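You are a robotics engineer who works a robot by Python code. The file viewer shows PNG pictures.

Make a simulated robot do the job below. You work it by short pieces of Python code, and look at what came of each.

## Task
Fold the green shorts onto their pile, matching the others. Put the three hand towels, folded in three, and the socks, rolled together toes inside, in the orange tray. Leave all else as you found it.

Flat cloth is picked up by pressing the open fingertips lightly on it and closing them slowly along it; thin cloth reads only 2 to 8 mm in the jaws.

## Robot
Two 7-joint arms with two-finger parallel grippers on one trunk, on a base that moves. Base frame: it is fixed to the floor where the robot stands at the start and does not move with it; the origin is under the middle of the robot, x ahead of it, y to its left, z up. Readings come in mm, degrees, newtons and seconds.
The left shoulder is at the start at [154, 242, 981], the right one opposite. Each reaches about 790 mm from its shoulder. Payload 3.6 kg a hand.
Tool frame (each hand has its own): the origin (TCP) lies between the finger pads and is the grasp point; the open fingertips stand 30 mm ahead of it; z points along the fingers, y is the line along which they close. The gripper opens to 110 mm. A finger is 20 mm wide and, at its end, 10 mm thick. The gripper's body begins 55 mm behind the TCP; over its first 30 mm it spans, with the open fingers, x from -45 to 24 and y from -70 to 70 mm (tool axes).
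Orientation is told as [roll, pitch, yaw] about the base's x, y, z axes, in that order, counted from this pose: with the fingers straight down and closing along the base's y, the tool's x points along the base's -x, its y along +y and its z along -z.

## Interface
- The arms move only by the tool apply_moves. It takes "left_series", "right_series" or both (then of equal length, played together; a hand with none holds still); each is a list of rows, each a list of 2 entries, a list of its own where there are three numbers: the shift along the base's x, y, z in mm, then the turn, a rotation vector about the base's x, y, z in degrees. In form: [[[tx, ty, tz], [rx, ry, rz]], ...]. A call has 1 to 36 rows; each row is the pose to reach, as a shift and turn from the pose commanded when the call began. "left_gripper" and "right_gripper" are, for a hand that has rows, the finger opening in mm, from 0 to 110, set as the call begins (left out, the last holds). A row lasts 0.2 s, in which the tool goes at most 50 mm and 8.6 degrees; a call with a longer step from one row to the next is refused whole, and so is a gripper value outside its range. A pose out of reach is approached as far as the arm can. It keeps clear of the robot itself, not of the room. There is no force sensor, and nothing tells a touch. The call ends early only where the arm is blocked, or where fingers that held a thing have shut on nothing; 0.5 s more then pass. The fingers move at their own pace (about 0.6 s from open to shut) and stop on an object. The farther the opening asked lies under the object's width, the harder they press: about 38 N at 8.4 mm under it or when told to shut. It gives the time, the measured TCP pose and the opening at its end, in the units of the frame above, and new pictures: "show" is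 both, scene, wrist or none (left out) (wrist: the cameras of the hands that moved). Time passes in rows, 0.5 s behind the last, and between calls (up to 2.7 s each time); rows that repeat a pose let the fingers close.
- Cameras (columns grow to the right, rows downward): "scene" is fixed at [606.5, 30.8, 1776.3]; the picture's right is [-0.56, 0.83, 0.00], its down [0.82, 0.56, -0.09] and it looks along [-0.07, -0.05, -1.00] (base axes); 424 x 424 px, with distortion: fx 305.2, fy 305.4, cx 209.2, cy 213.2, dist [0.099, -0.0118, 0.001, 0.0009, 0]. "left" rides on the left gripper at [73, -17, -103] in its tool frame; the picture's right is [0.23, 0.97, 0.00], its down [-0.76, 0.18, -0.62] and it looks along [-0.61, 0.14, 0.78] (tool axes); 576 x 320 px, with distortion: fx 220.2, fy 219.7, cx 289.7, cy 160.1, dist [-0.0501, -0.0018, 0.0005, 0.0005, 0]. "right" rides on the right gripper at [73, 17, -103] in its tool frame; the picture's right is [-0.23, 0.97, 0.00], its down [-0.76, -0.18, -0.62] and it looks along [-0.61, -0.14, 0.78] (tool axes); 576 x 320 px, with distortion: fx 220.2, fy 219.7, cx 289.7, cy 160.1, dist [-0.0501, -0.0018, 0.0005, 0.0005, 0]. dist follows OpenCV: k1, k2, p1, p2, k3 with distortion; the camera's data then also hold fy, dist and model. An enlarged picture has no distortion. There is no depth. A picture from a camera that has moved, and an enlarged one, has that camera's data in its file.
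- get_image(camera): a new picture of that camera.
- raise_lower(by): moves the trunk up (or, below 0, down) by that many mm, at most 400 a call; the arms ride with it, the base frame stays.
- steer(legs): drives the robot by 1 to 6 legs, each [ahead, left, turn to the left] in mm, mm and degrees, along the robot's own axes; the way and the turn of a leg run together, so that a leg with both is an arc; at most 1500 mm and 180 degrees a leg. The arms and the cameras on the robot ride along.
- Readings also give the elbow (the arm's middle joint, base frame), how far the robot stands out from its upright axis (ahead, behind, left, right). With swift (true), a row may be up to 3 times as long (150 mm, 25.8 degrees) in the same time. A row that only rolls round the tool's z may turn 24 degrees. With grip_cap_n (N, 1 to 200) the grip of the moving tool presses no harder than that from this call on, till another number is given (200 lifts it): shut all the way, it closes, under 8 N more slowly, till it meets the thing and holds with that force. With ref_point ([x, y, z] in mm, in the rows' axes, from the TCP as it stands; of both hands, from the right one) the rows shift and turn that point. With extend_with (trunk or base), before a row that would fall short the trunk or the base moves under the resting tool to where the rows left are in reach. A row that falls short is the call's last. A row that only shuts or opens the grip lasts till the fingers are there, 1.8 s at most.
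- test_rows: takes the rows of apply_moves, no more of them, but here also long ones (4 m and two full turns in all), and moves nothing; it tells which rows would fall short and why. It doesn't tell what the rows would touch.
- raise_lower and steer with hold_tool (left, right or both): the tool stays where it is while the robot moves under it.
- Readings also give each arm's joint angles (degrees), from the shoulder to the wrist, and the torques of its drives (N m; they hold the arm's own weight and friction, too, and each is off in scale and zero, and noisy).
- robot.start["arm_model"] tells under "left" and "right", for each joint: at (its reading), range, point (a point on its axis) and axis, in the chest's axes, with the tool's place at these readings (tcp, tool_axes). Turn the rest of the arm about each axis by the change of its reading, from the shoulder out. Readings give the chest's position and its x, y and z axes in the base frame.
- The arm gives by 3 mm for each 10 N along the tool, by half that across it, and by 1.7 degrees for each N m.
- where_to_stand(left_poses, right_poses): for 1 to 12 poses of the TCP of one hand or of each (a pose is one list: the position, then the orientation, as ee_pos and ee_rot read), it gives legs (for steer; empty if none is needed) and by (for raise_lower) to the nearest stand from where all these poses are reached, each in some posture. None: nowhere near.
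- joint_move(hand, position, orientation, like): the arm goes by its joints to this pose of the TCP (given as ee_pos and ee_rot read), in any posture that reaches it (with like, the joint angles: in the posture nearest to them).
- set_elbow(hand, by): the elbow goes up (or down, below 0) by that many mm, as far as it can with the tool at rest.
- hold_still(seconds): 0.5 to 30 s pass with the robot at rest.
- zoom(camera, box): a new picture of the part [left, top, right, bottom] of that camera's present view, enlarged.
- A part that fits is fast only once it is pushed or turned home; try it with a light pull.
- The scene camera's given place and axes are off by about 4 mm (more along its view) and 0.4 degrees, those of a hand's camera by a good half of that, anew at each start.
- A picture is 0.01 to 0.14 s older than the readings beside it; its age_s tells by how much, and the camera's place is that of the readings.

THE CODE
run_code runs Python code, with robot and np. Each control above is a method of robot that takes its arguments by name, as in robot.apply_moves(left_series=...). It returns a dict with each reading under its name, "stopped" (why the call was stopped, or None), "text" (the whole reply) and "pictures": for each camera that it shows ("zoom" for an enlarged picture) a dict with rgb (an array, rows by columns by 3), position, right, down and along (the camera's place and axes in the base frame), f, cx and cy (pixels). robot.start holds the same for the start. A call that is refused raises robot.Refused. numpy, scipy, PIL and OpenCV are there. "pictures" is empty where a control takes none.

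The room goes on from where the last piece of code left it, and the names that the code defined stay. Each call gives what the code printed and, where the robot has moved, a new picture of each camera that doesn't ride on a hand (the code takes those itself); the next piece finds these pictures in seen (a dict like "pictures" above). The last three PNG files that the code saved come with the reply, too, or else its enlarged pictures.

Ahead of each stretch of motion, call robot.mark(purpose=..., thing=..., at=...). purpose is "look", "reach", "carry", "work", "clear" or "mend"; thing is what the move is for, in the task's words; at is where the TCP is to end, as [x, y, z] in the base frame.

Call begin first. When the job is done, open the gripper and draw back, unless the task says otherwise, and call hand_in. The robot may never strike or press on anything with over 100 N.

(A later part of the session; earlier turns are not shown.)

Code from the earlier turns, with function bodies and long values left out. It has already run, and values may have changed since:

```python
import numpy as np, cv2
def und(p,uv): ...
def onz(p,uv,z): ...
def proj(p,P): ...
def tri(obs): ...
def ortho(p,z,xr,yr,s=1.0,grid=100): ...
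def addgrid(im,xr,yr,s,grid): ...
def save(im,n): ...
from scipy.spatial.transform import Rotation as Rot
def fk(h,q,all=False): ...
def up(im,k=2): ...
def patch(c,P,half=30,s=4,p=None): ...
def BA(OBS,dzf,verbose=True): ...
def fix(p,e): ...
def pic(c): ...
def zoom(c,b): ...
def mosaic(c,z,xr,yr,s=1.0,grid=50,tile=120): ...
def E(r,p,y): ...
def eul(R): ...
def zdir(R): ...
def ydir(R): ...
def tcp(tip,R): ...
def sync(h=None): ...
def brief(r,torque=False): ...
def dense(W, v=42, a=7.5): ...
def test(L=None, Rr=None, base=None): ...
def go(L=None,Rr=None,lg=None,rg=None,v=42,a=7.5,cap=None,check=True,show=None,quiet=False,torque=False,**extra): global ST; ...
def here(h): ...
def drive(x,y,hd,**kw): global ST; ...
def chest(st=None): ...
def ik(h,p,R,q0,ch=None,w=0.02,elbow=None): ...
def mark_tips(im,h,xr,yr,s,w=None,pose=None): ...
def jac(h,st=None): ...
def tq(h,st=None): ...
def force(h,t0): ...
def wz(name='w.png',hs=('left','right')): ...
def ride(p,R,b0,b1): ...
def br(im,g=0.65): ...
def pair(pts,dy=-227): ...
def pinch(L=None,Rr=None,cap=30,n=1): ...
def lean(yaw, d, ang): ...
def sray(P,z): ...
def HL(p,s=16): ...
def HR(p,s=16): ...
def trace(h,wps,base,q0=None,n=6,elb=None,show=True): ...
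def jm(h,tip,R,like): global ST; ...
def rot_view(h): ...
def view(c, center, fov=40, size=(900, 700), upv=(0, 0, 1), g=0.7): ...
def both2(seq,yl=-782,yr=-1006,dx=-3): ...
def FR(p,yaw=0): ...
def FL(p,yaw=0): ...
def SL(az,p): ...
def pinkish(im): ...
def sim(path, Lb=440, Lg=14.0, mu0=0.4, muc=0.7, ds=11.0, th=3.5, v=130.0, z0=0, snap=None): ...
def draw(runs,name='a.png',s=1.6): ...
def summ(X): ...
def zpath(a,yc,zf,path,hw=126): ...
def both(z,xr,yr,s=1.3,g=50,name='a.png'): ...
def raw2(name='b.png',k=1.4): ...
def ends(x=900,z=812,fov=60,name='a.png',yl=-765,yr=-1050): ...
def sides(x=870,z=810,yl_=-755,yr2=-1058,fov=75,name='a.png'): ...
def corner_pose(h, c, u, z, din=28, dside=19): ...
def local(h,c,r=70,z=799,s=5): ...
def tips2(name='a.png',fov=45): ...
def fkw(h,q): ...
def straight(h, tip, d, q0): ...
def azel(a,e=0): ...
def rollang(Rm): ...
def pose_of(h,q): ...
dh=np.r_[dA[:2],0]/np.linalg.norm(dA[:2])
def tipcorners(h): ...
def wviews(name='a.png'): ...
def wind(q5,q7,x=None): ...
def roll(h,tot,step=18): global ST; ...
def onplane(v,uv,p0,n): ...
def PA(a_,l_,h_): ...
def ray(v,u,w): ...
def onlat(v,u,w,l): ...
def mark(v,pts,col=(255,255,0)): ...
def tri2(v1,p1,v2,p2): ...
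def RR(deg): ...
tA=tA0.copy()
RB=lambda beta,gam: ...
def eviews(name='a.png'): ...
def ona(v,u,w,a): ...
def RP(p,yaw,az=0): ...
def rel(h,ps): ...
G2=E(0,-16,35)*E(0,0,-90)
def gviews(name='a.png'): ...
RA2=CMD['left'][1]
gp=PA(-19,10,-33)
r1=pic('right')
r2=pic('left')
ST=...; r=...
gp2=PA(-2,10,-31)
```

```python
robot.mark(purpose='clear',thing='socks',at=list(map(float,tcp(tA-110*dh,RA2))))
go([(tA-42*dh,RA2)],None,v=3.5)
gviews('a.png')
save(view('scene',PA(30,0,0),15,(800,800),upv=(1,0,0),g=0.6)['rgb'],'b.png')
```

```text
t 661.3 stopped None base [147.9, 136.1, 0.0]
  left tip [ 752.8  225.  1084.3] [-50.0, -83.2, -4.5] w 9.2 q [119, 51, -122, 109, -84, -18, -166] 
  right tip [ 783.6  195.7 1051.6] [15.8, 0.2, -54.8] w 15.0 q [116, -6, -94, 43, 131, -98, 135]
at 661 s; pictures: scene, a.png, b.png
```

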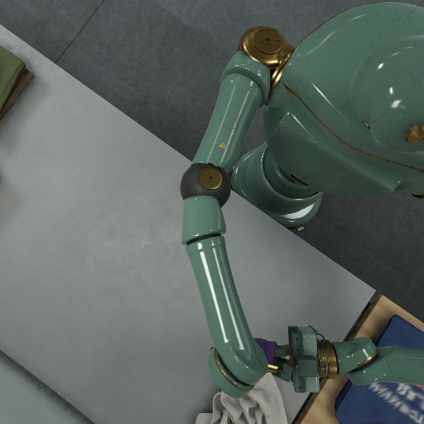

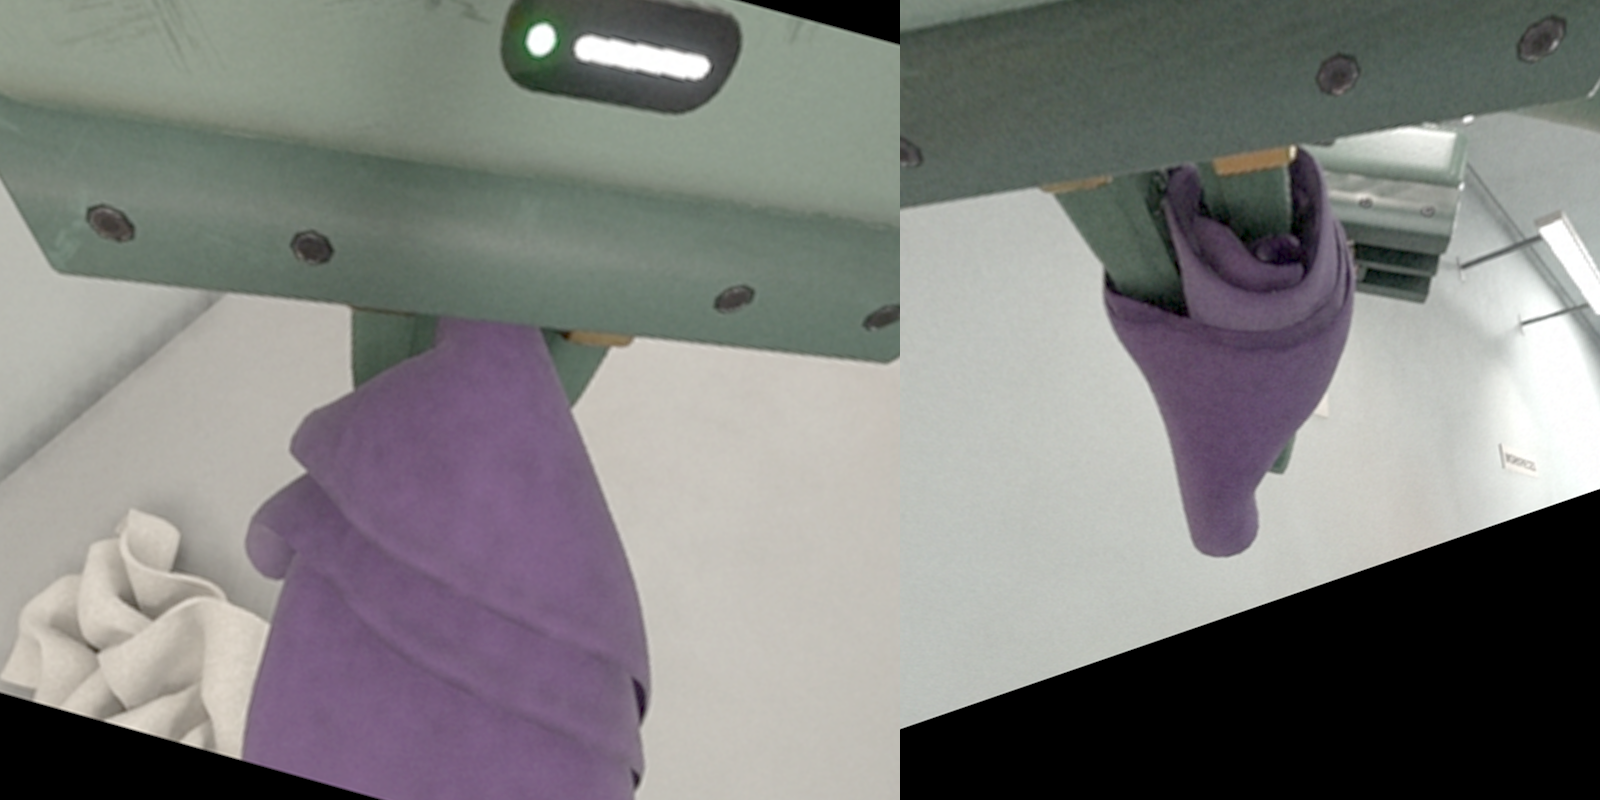

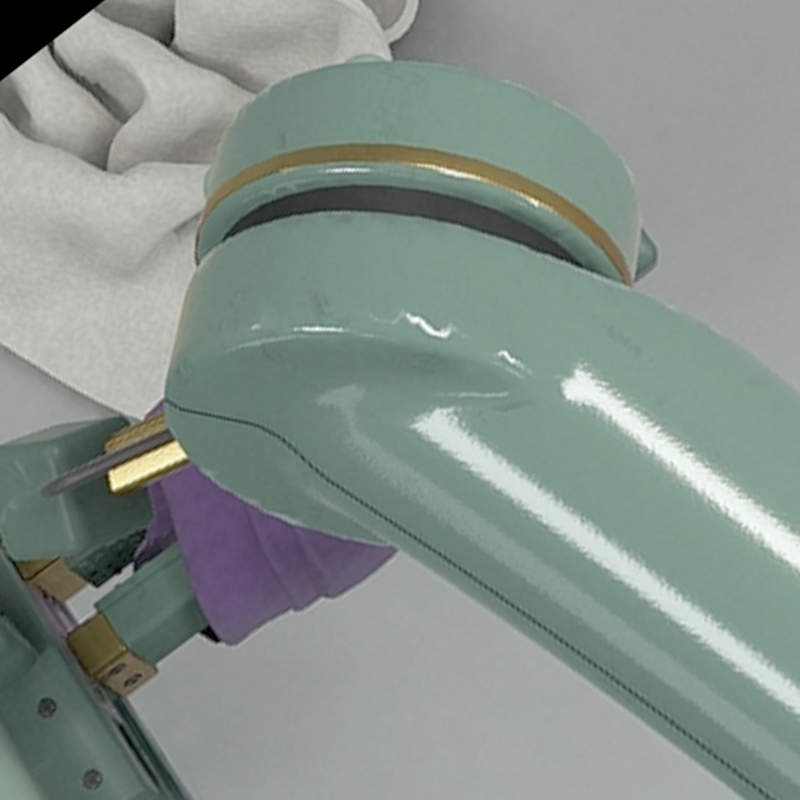

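```python
def RW(d): return Rot.from_rotvec(np.radians(zdir(RA2)*d))*RA2
go([(tA-42*dh,RW(-22)),(tA-52*dh,RW(-42))],None,v=3.5,a=7)
gviews('a.png')
save(view('scene',PA(40,0,0),15,(800,800),upv=(1,0,0),g=0.6)['rgb'],'b.png')
```

```text
t 663.3 stopped None base [147.9, 136.1, 0.0]
  left tip [ 746.5  233.6 1083.5] [-83.8, -42.6, 31.1] w 9.9 q [116, 54, -117, 110, -89, -14, -124] 
  right tip [ 785.1  194.9 1052.3] [15.8, 0.1, -55.1] w 13.9 q [116, -7, -94, 42, 131, -98, 135]
at 664 s; pictures: scene, a.png, b.png
```

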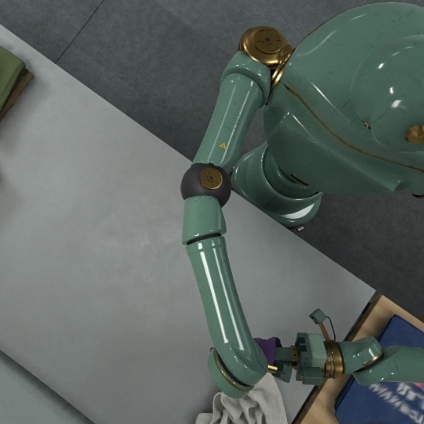

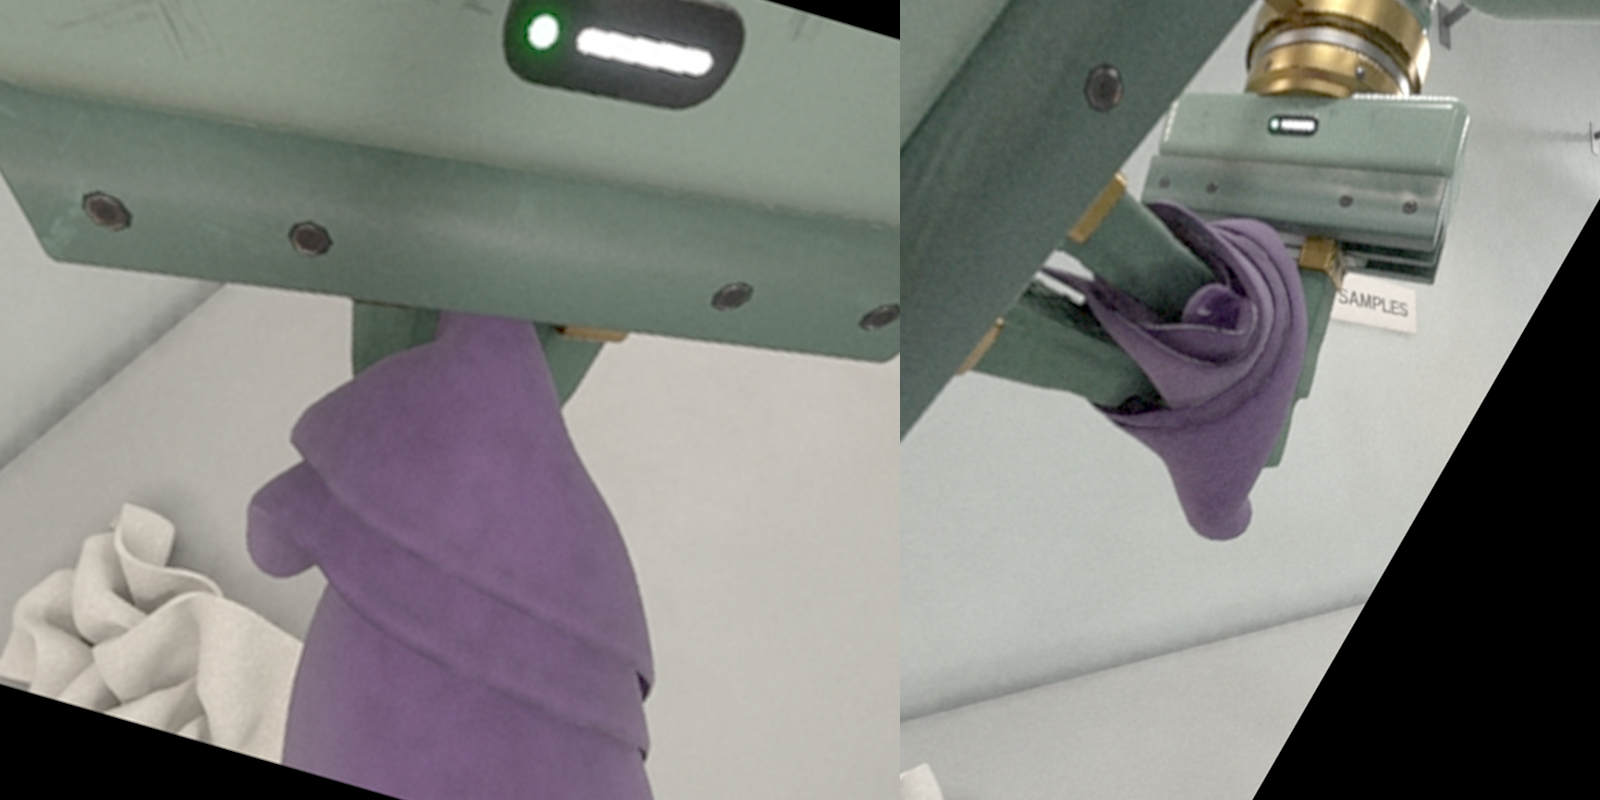

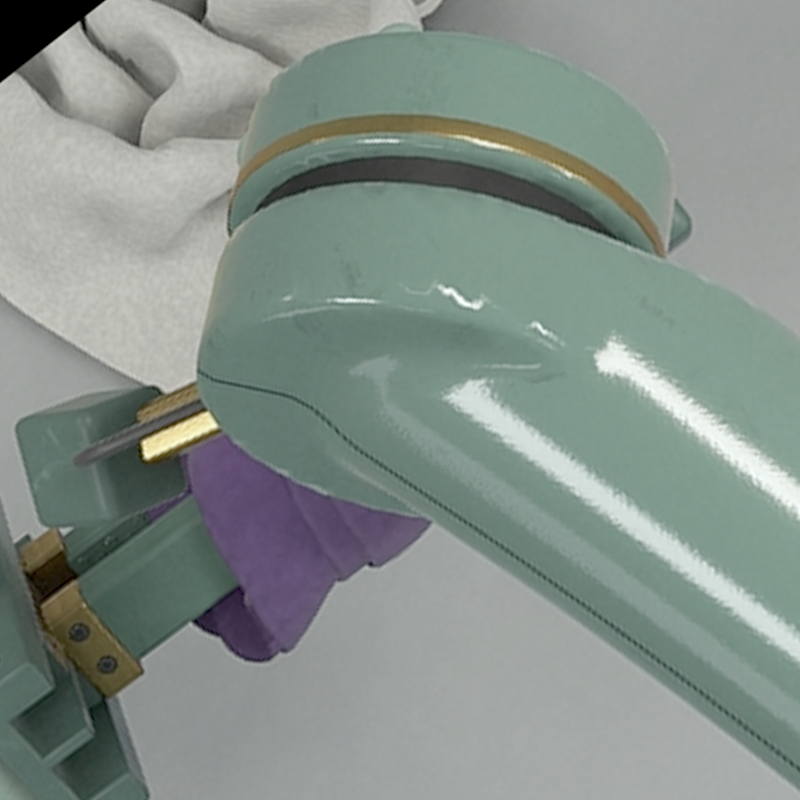

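```python
go([(tA-78*dh,RW(-42))],None,v=4.5,a=7)
gviews('a.png')
save(view('scene',PA(50,0,0),15,(800,800),upv=(1,0,0),g=0.6)['rgb'],'b.png')
```

```text
t 665.3 stopped None base [147.9, 136.1, 0.0]
  left tip [ 731.7  254.6 1084.2] [-83.9, -42.7, 31.1] w 9.9 q [120, 58, -122, 113, -95, -16, -117] 
  right tip [ 785.   194.3 1051.2] [15.8, 0.1, -55.2] w 13.4 q [116, -7, -94, 42, 131, -98, 135]
at 667 s; pictures: scene, a.png, b.png
```

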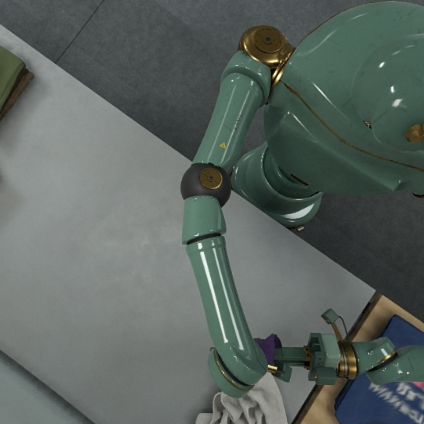

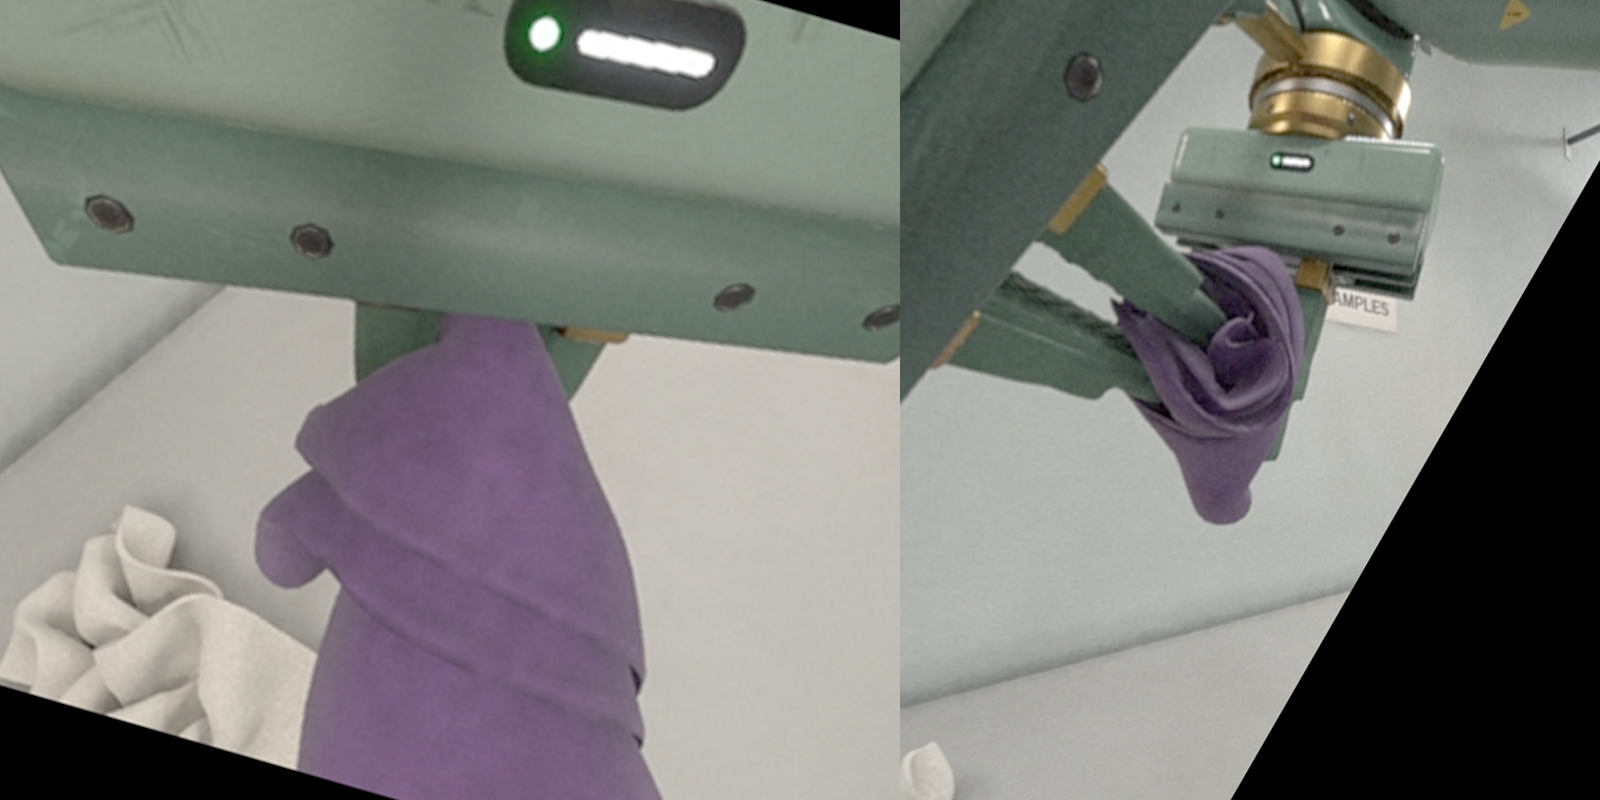

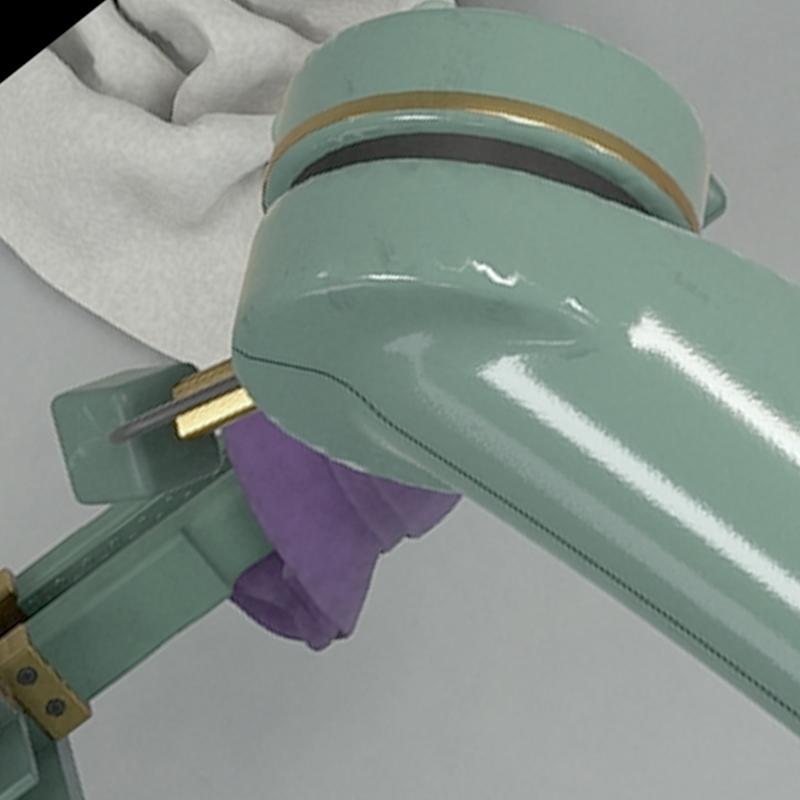

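```python
go([(tA-100*dh,RW(-42),5),(tA-125*dh,RW(-42),15)],None)
save(np.hstack([view('left',PA(60,0,0),50,(800,800),g=0.55)['rgb'],view('scene',PA(50,0,0),15,(800,800),upv=(1,0,0),g=0.6)['rgb']]),'a.png')
```

```text
t 671.6 stopped None base [147.9, 136.1, 0.0]
  left tip [ 704.4  292.8 1083.5] [-83.3, -42.7, 30.7] w 9.9 q [127, 66, -129, 118, -112, -17, -101] 
  right tip [ 785.2  194.3 1051.3] [15.8, 0.1, -55.2] w 13.4 q [116, -6, -94, 43, 131, -98, 135]
at 672 s; pictures: scene, a.png
```

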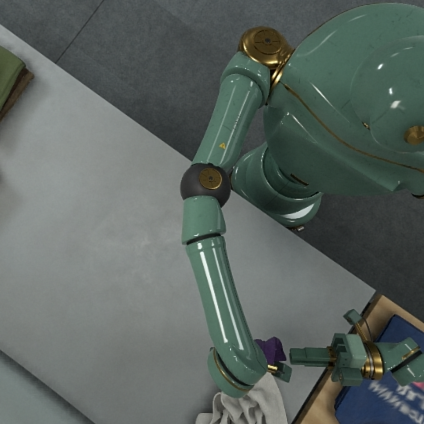

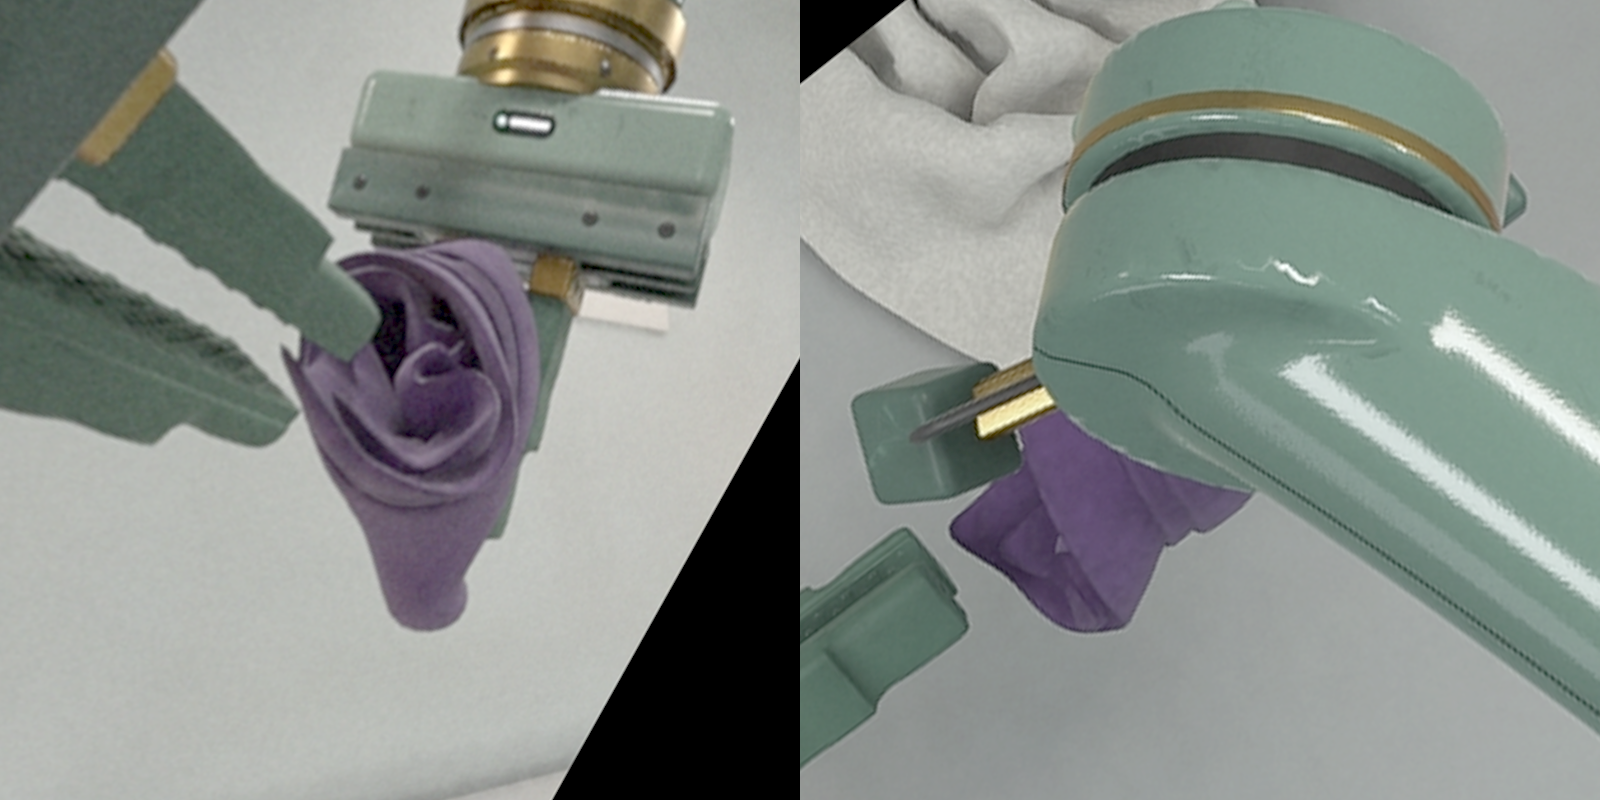

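```python
Wc=[(np.array([790,130,1070.]),E(0,-17,28)*E(0,0,-70)),(np.array([770,10,1100.]),E(0,-22,12)*E(0,0,10)),(np.array([765,-95,1110.]),FR(-32,0))]
print(test(None,Wc))
print(robot.where_to_stand(right_poses=[list(tcp(np.array([1070,-830,828.]),FR(-45,0)))+list(FR(-45,0).as_euler('xyz',degrees=True))])['text'])
```

```text
every row is in reach
legs: [[150.0, -675.0, 0.0], [0.0, 0.0, 30.0]]
by: 0.0
at 672 s; pictures: scene
```

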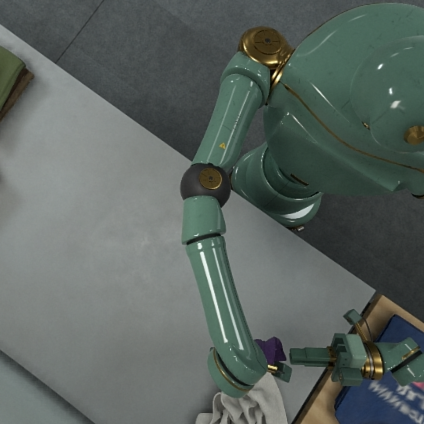

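```python
robot.mark(purpose='carry',thing='socks',at=list(map(float,tcp(np.array([1065,-830,828.]),FR(-45,0)))))
go(None,Wc,v=35,a=7.5)
save(np.hstack([view('left',np.array([765,-150,1130.]),30,(800,800),g=0.55)['rgb'],view('scene',np.array([755,-140,1130.]),18,(800,800),upv=(1,0,0),g=0.6)['rgb']]),'a.png')
```

```text
t 676.7 stopped None base [147.9, 136.1, 0.0]
  left tip [ 704.3  292.7 1083.8] [-83.3, -42.7, 30.7] w 9.9 q [127, 66, -129, 118, -112, -17, -101] 
  right tip [ 764.5  -95.7 1109.4] [-31.9, 0.1, 89.9] w 12.0 q [107, 43, -70, 97, 110, -116, -2]
at 677 s; pictures: scene, a.png
```

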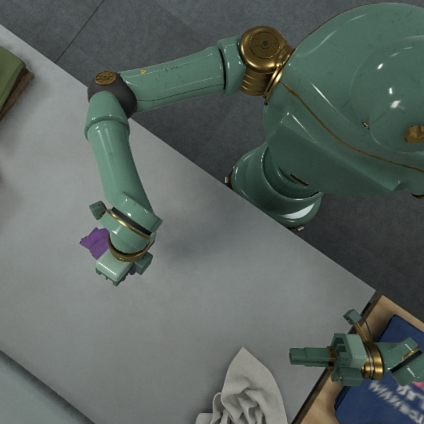

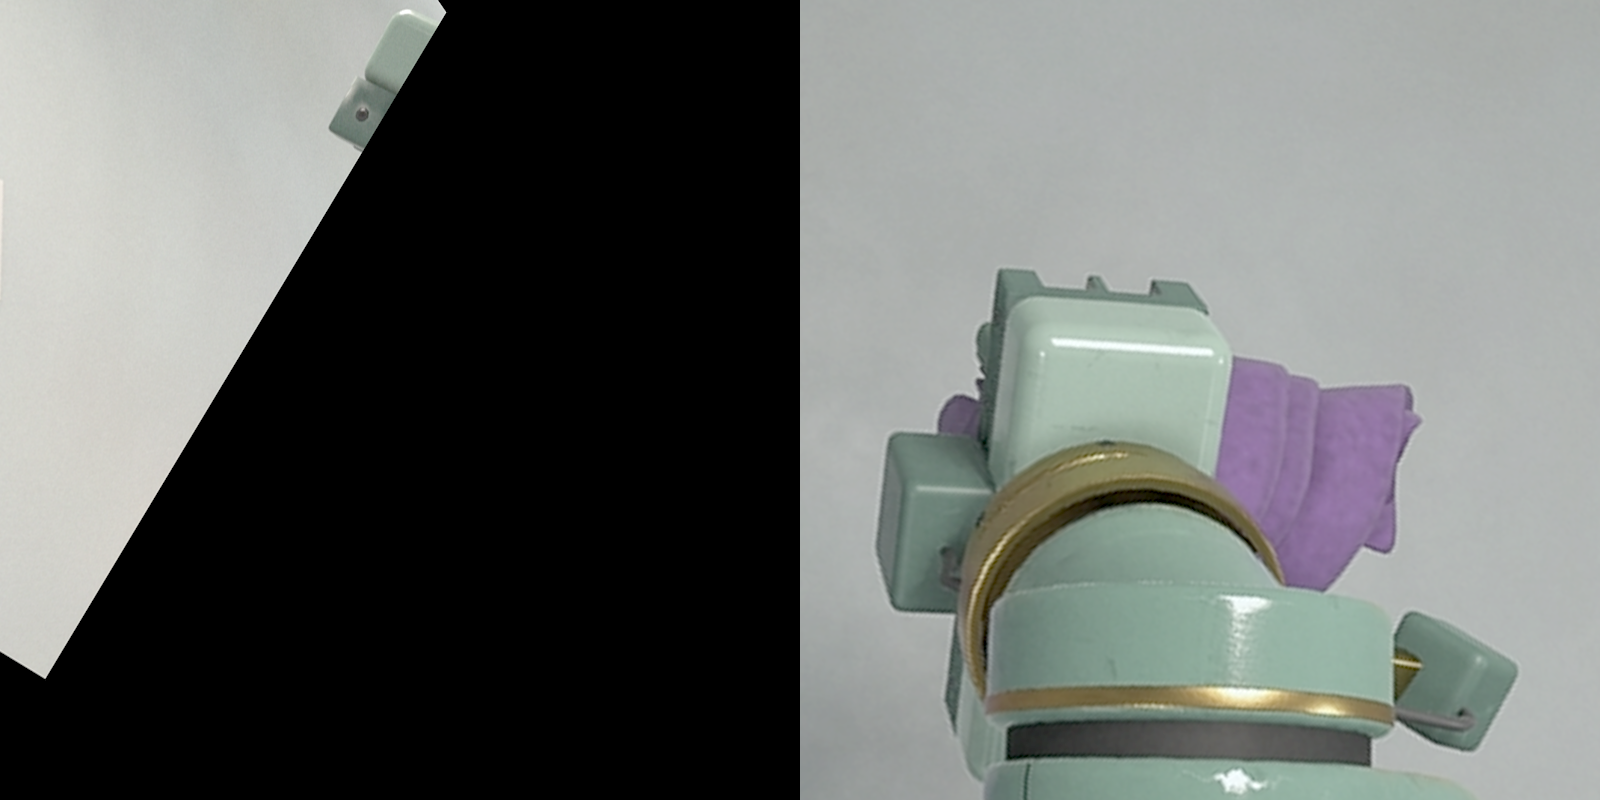

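```python
tp=np.array([720,230,1120.]); Rp=E(0,-42,-55)
robot.mark(purpose='clear',thing='socks',at=list(map(float,tcp(tp,Rp))))
jm('left',tp,Rp,[100,20,-80,90,110,-115,20])
robot.mark(purpose='carry',thing='socks',at=list(map(float,tcp(np.array([1065,-830,828.]),FR(-45,0)))))
r=robot.raise_lower(by=-82); ST=r; sync(); brief(r); print(ST['chest position'])
```

```text
t 682.2 stopped None base [147.9, 136.1, 0.0]
  left tip [ 720.5  229.6 1120.5] [-0.1, -41.9, -54.7] w 9.9 q [99, 40, -60, 101, 116, -91, 33] 
  right tip [ 764.5  -95.5 1109.5] [-31.9, 0.0, 89.8] w 12.0 q [107, 43, -70, 97, 110, -115, -2] 
t 683.8 stopped None base [147.8, 136.1, 0.0]
  left tip [ 719.4  229.9 1039.6] [0.1, -41.9, -55.0] w 9.9 q [106, 43, -62, 108, 118, -90, 38] 
  right tip [ 763.2  -95.1 1029. ] [-32.0, -0.2, 89.9] w 12.0 q [116, 47, -73, 105, 114, -115, 3] 
[245.9, 136.8, 1063.5]
at 684 s; pictures: scene
```

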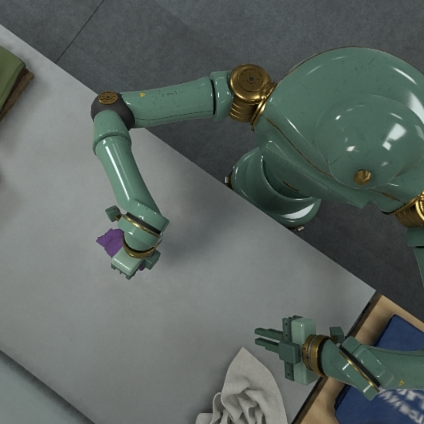

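```python
for x,p in((1065,-45),(1075,-45),(1085,-45),(1065,-40),(1075,-40)):
    print(x,p,test(None,[(np.array([950,-830,960.]),FR(-38,0)),(np.array([x,-830,828.]),FR(p,0)),(np.array([x,-830,880.]),FR(p,0))],[220,-600,0])[:150])
drive(220,-600,0)
save(np.hstack([view('left',np.array([950,-850,850.]),70,(900,750),g=0.6)['rgb'],view('right',np.array([900,-850,850.]),100,(700,750),upv=(1,0,0),g=0.6)['rgb']]),'a.png')
```

```text
Traceback (most recent call last):
  File "code243", line 2, in <module>
    print(x,p,test(None,[(np.array([950,-830,960.]),FR(-38,0)),(np.array([x,-830,828.]),FR(p,0)),(np.array([x,-830,880.]),FR(p,0))],[220,-600,0])[:150])
              ~~~~^^^^^^^^^^^^^^^^^^^^^^^^^^^^^^^^^^^^^^^^^^^^^^^^^^^^^^^^^^^^^^^^^^^^^^^^^^^^^^^^^^^^^^^^^^^^^^^^^^^^^^^^^^^^^^^^^^^^^^^^^^^^^^^
  File "code12", line 46, in test
    T=E(0,0,b0[2]-b[2]); o.append((T.apply(p-[b[0],b[1],0])+[b0[0],b0[1],0],T*R))
                  ~^^^
TypeError: 'int' object is not subscriptable
at 684 s; pictures: none, as the robot has not moved
```

```python
for x,p in((1065,-45),(1075,-45),(1085,-45),(1065,-40),(1075,-40)):
    print(x,p,test(None,[(np.array([950,-830,960.]),FR(-38,0)),(np.array([x,-830,828.]),FR(p,0)),(np.array([x,-830,880.]),FR(p,0))],(220,-600,0))[:150])
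drive(220,-600,0)
save(np.hstack([view('left',np.array([950,-850,850.]),70,(900,750),g=0.6)['rgb'],view('right',np.array([900,-850,850.]),100,(700,750),upv=(1,0,0),g=0.6)['rgb']]),'a.png')
```

```text
1065 -45 every row is in reach
1075 -45 every row is in reach
1085 -45 every row is in reach
1065 -40 every row is in reach
1075 -40 every row is in reach
t 691.3 stopped None base [217.1, -595.1, -0.6]
  left tip [ 791.9 -508.5 1038.2] [0.0, -41.8, -55.6] w 9.9 q [106, 43, -62, 108, 118, -89, 38] 
  right tip [ 833.3 -834.  1027.1] [-32.1, 0.0, 89.2] w 12.0 q [116, 47, -73, 105, 113, -115, 3]
at 692 s; pictures: scene, a.png
```

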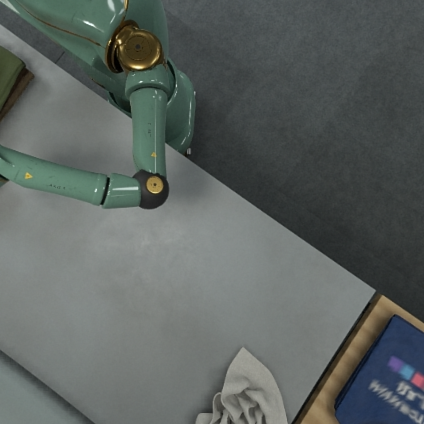

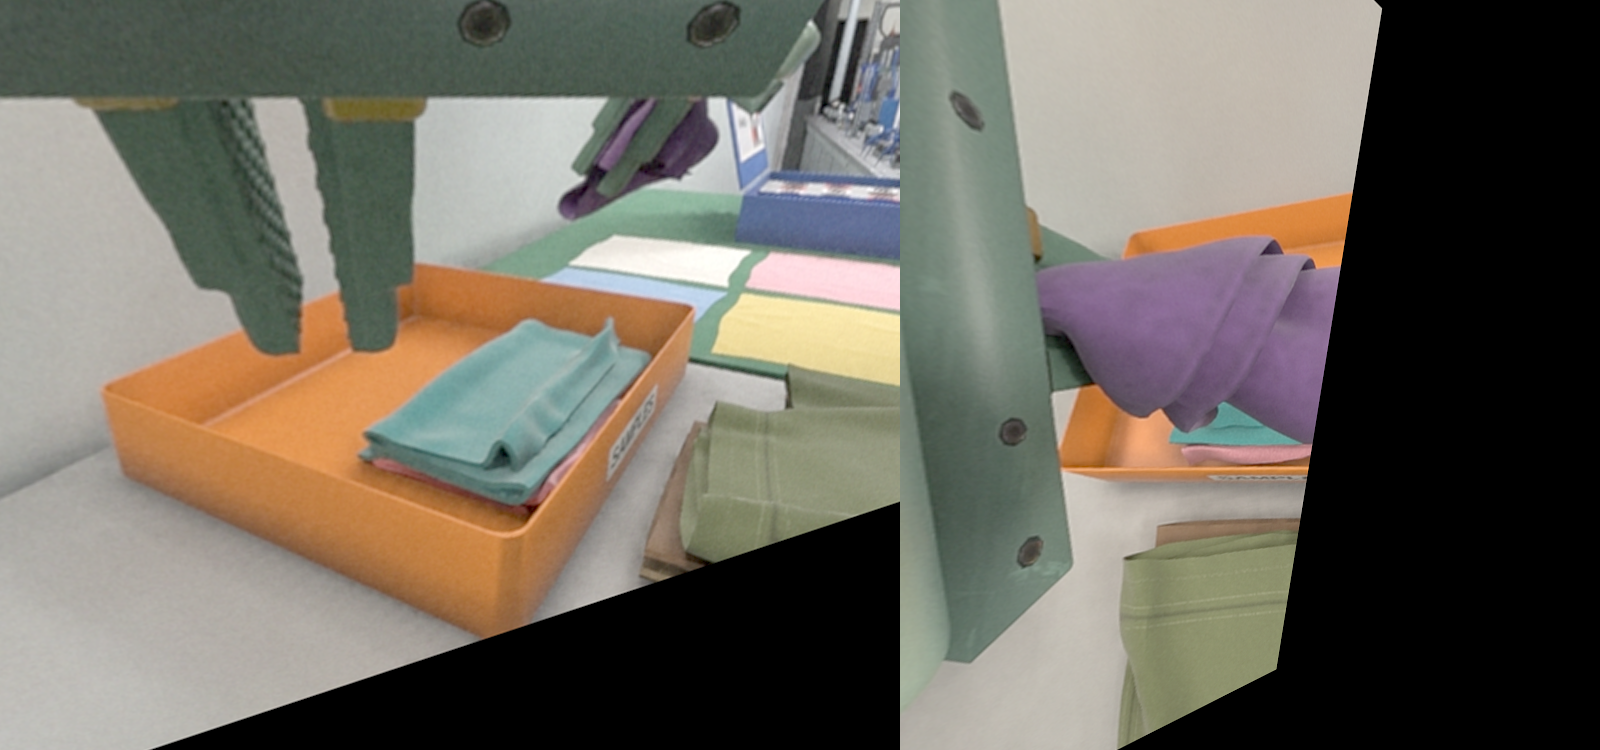

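```python
v=view('left',np.array([950,-850,850.]),70,(900,750),g=0.6)
def onZ(v,u,w,z):
    o,d=ray(v,u,w); return np.round(o+(z-o[2])/d[2]*d)
for u,w,z in((205,425,801),(330,355,801),(410,312,801),(104,388,873),(412,265,873),(695,307,873),(510,540,873),(363,457,812),(367,435,824),(530,320,826),(500,462,826),(610,318,850),(520,500,815)):
    print((u,w,z),onZ(v,u,w,z))
save(view('left',here('right')[0]+[-15,0,10],22,(900,750),g=0.5)['rgb'],'a.png')
```

```text
(205, 425, 801) [1144. -738.  801.]
(330, 355, 801) [1148. -923.  801.]
(410, 312, 801) [ 1148. -1093.   801.]
(104, 388, 873) [1145. -656.  873.]
(412, 265, 873) [ 1131. -1073.   873.]
(695, 307, 873) [  786. -1077.   873.]
(510, 540, 873) [ 800. -646.  873.]
(363, 457, 812) [ 974. -750.  812.]
(367, 435, 824) [ 979. -764.  824.]
(530, 320, 826) [  969. -1078.   826.]
(500, 462, 826) [ 866. -778.  826.]
(610, 318, 850) [  870. -1065.   850.]
(520, 500, 815) [ 839. -755.  815.]
at 695 s; pictures: a.png
```

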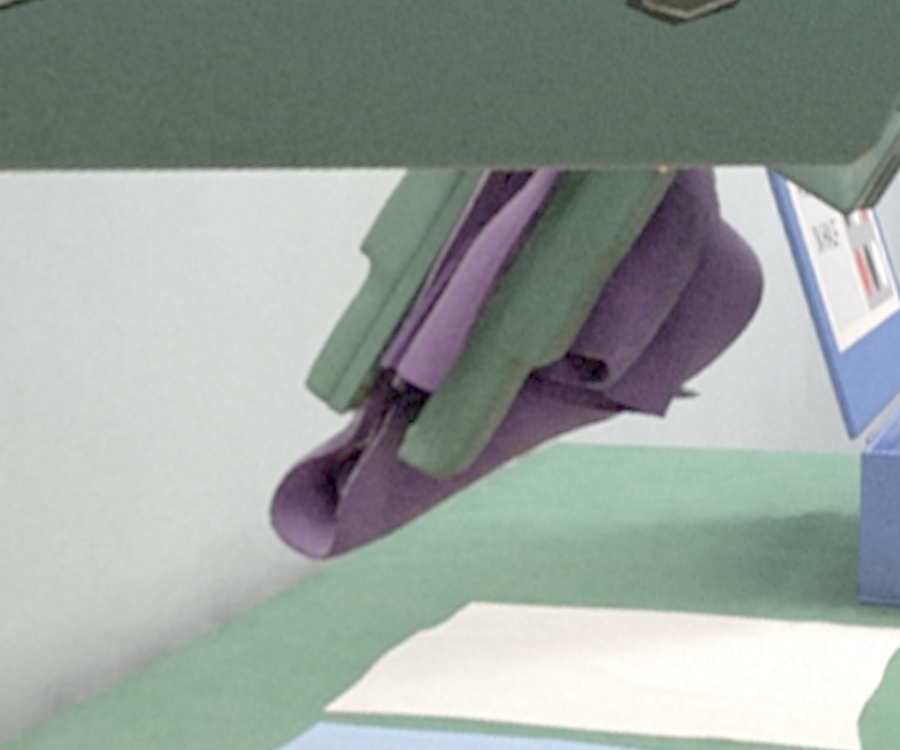

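```python
Rq=FR(-46,0)
robot.mark(purpose='carry',thing='socks',at=list(map(float,tcp(np.array([1078,-810,832.]),Rq))))
go(None,[(np.array([980,-815,965.]),FR(-42,0),40),(np.array([1068,-810,872.]),Rq,35),(np.array([1078,-810,835.]),Rq,12)])
def pviews(name='a.png',c=(1050,-850,835.)):
    save(np.hstack([view('left',np.array(c),22,(800,750),g=0.55)['rgb'],view('right',np.array(c),85,(800,750),upv=(1,0,0),g=0.55)['rgb']]),name)
pviews()
```

```text
t 698.6 stopped None base [217.1, -595.1, -0.6]
  left tip [ 792.1 -508.  1038. ] [-0.1, -41.8, -55.6] w 9.9 q [106, 43, -62, 108, 118, -90, 38] 
  right tip [1078.  -809.7  834.9] [-45.8, 0.1, 90.0] w 12.0 q [94, 12, -69, 35, 64, -55, -48]
at 699 s; pictures: scene, a.png
```

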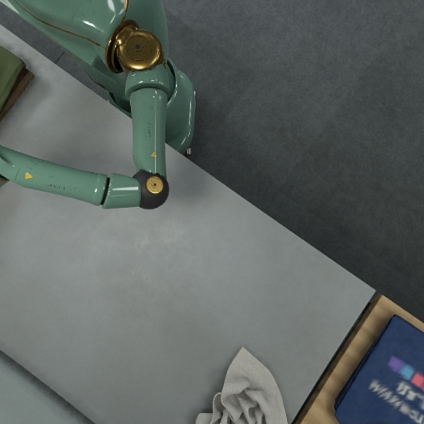

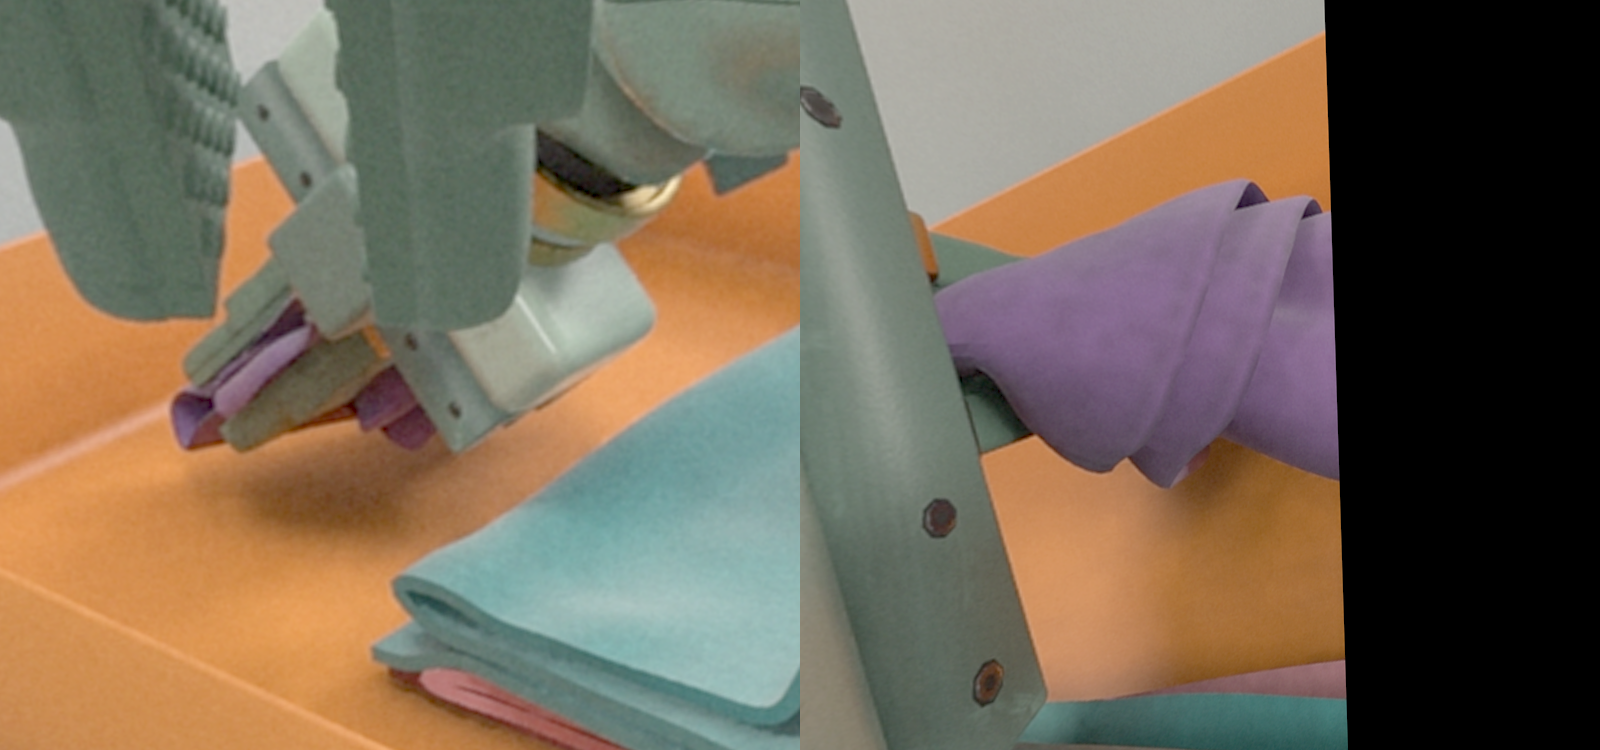

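```python
p0=np.array([1085,-810,825.])
go(None,[(p0,Rq)],v=7)
robot.mark(purpose='clear',thing='socks',at=list(map(float,tcp(np.array([1000,-770,960.]),Rq))))
go(None,[(p0+[0,0,2],Rq),(p0+[0,0,3],Rq)],rg=36,check=False)
pviews()
```

```text
t 700.0 stopped None base [217.1, -595.1, -0.6]
  left tip [ 792.3 -507.7 1038.1] [-0.1, -41.8, -55.6] w 9.9 q [106, 43, -62, 108, 118, -90, 38] 
  right tip [1084.6 -809.   824.4] [-45.6, 0.1, 90.0] w 12.0 q [94, 8, -68, 26, 65, -51, -54] 
t 700.7 stopped None base [217.1, -595.1, -0.6]
  left tip [ 792.2 -507.7 1038.1] [-0.1, -41.8, -55.6] w 9.9 q [106, 43, -62, 108, 118, -89, 38] 
  right tip [1084.8 -809.4  828. ] [-46.1, -0.2, 90.0] w 36.0 q [94, 9, -68, 28, 64, -52, -53]
at 701 s; pictures: scene, a.png
```

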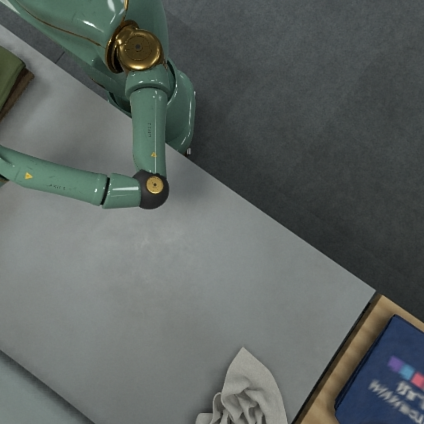

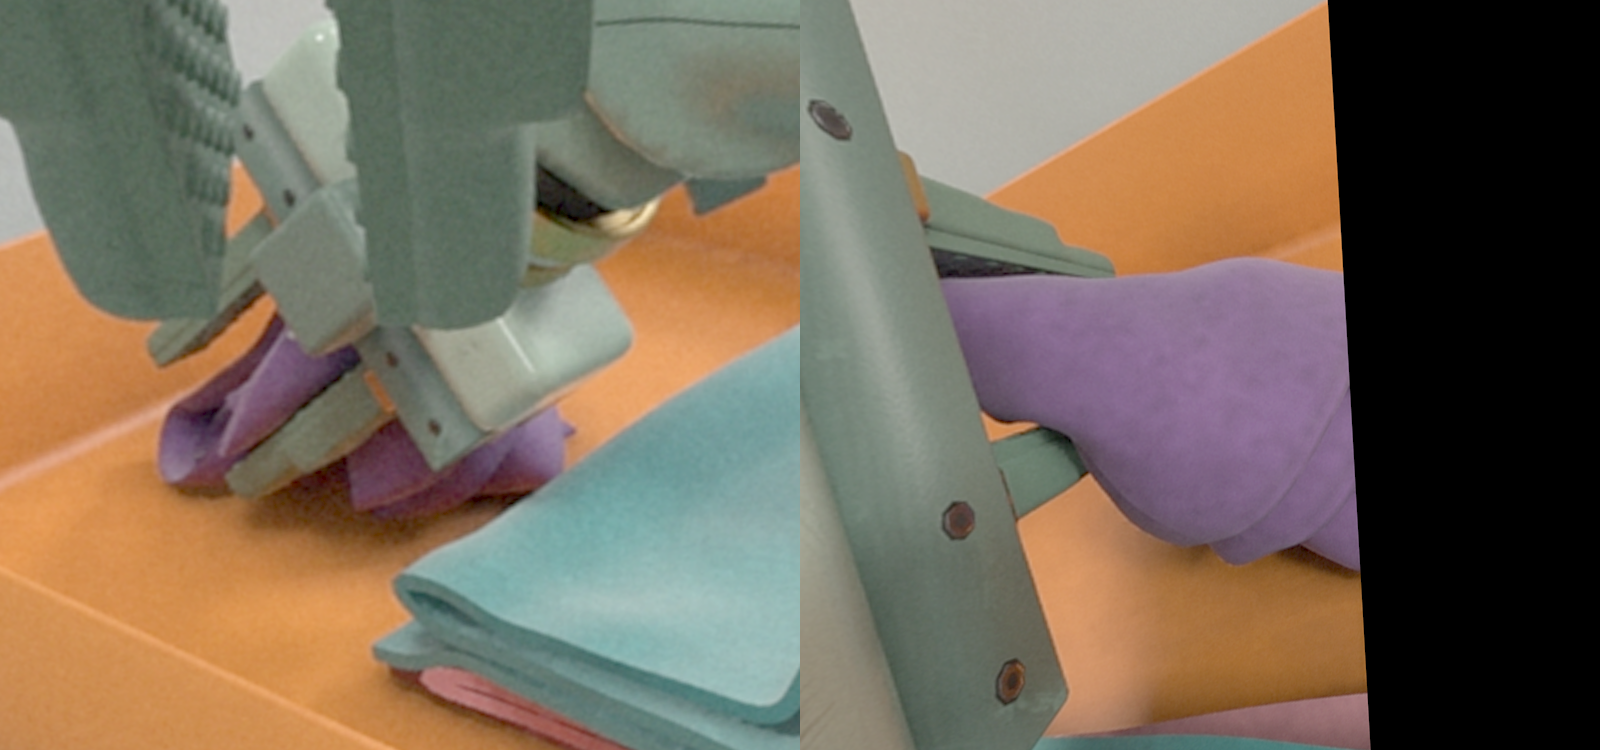

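```python
go(None,[(p0+[-8,45,4],Rq)],v=7)
pviews()
```

```text
t 702.7 stopped None base [217.1, -595.1, -0.6]
  left tip [ 792.1 -507.9 1038.1] [-0.1, -41.8, -55.6] w 9.9 q [106, 43, -62, 108, 118, -89, 38] 
  right tip [1077.1 -764.7  829.3] [-46.2, -0.2, 89.9] w 36.0 q [93, 7, -70, 33, 60, -55, -43]
at 703 s; pictures: scene, a.png
```

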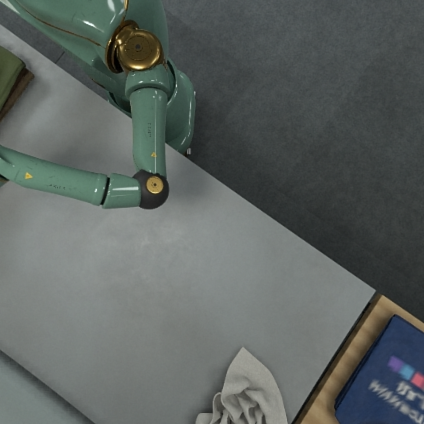

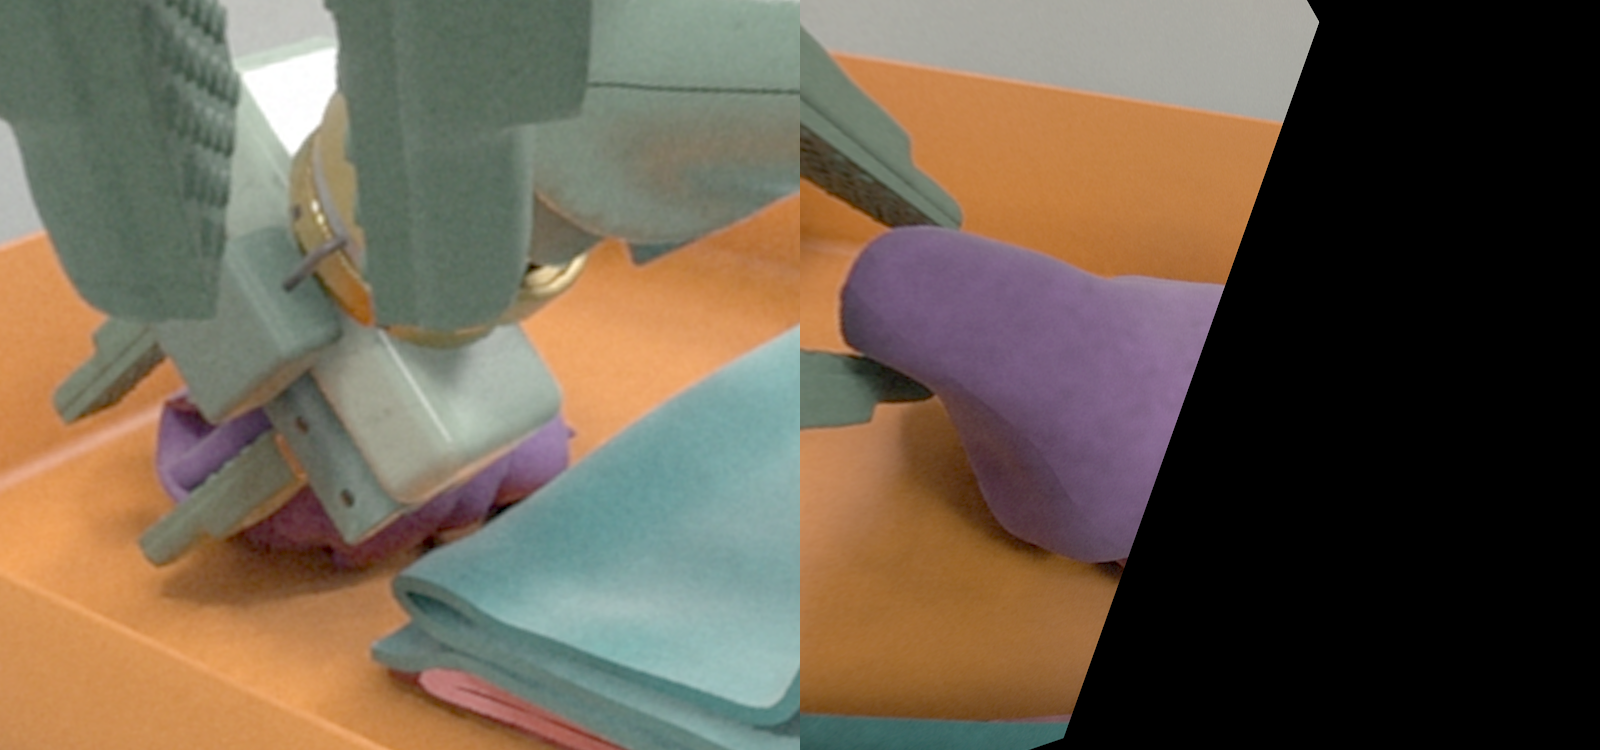

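```python
robot.mark(purpose='clear',thing='socks',at=list(map(float,tcp(np.array([990,-830,985.]),FR(-35,0)))))
go(None,[(p0+[-16,52,14],Rq,8),(p0+[-35,52,80],FR(-44,0),22),(np.array([990,-830,985.]),FR(-35,0),40)],rg=50)
c=np.array([1055,-860,825.])
save(np.hstack([view('left',c,20,(800,750),g=0.55)['rgb'],view('right',c,45,(800,750),upv=(1,0,0),g=0.55)['rgb']]),'a.png')
```

```text
t 706.0 stopped None base [217.1, -595.1, -0.6]
  left tip [ 792.3 -507.8 1037.9] [-0.1, -41.8, -55.5] w 9.9 q [106, 43, -62, 108, 117, -89, 37] 
  right tip [ 990.  -829.   984.9] [-35.2, -0.1, 89.8] w 50.0 q [105, 27, -65, 65, 89, -98, -28]
at 706 s; pictures: scene, a.png
```

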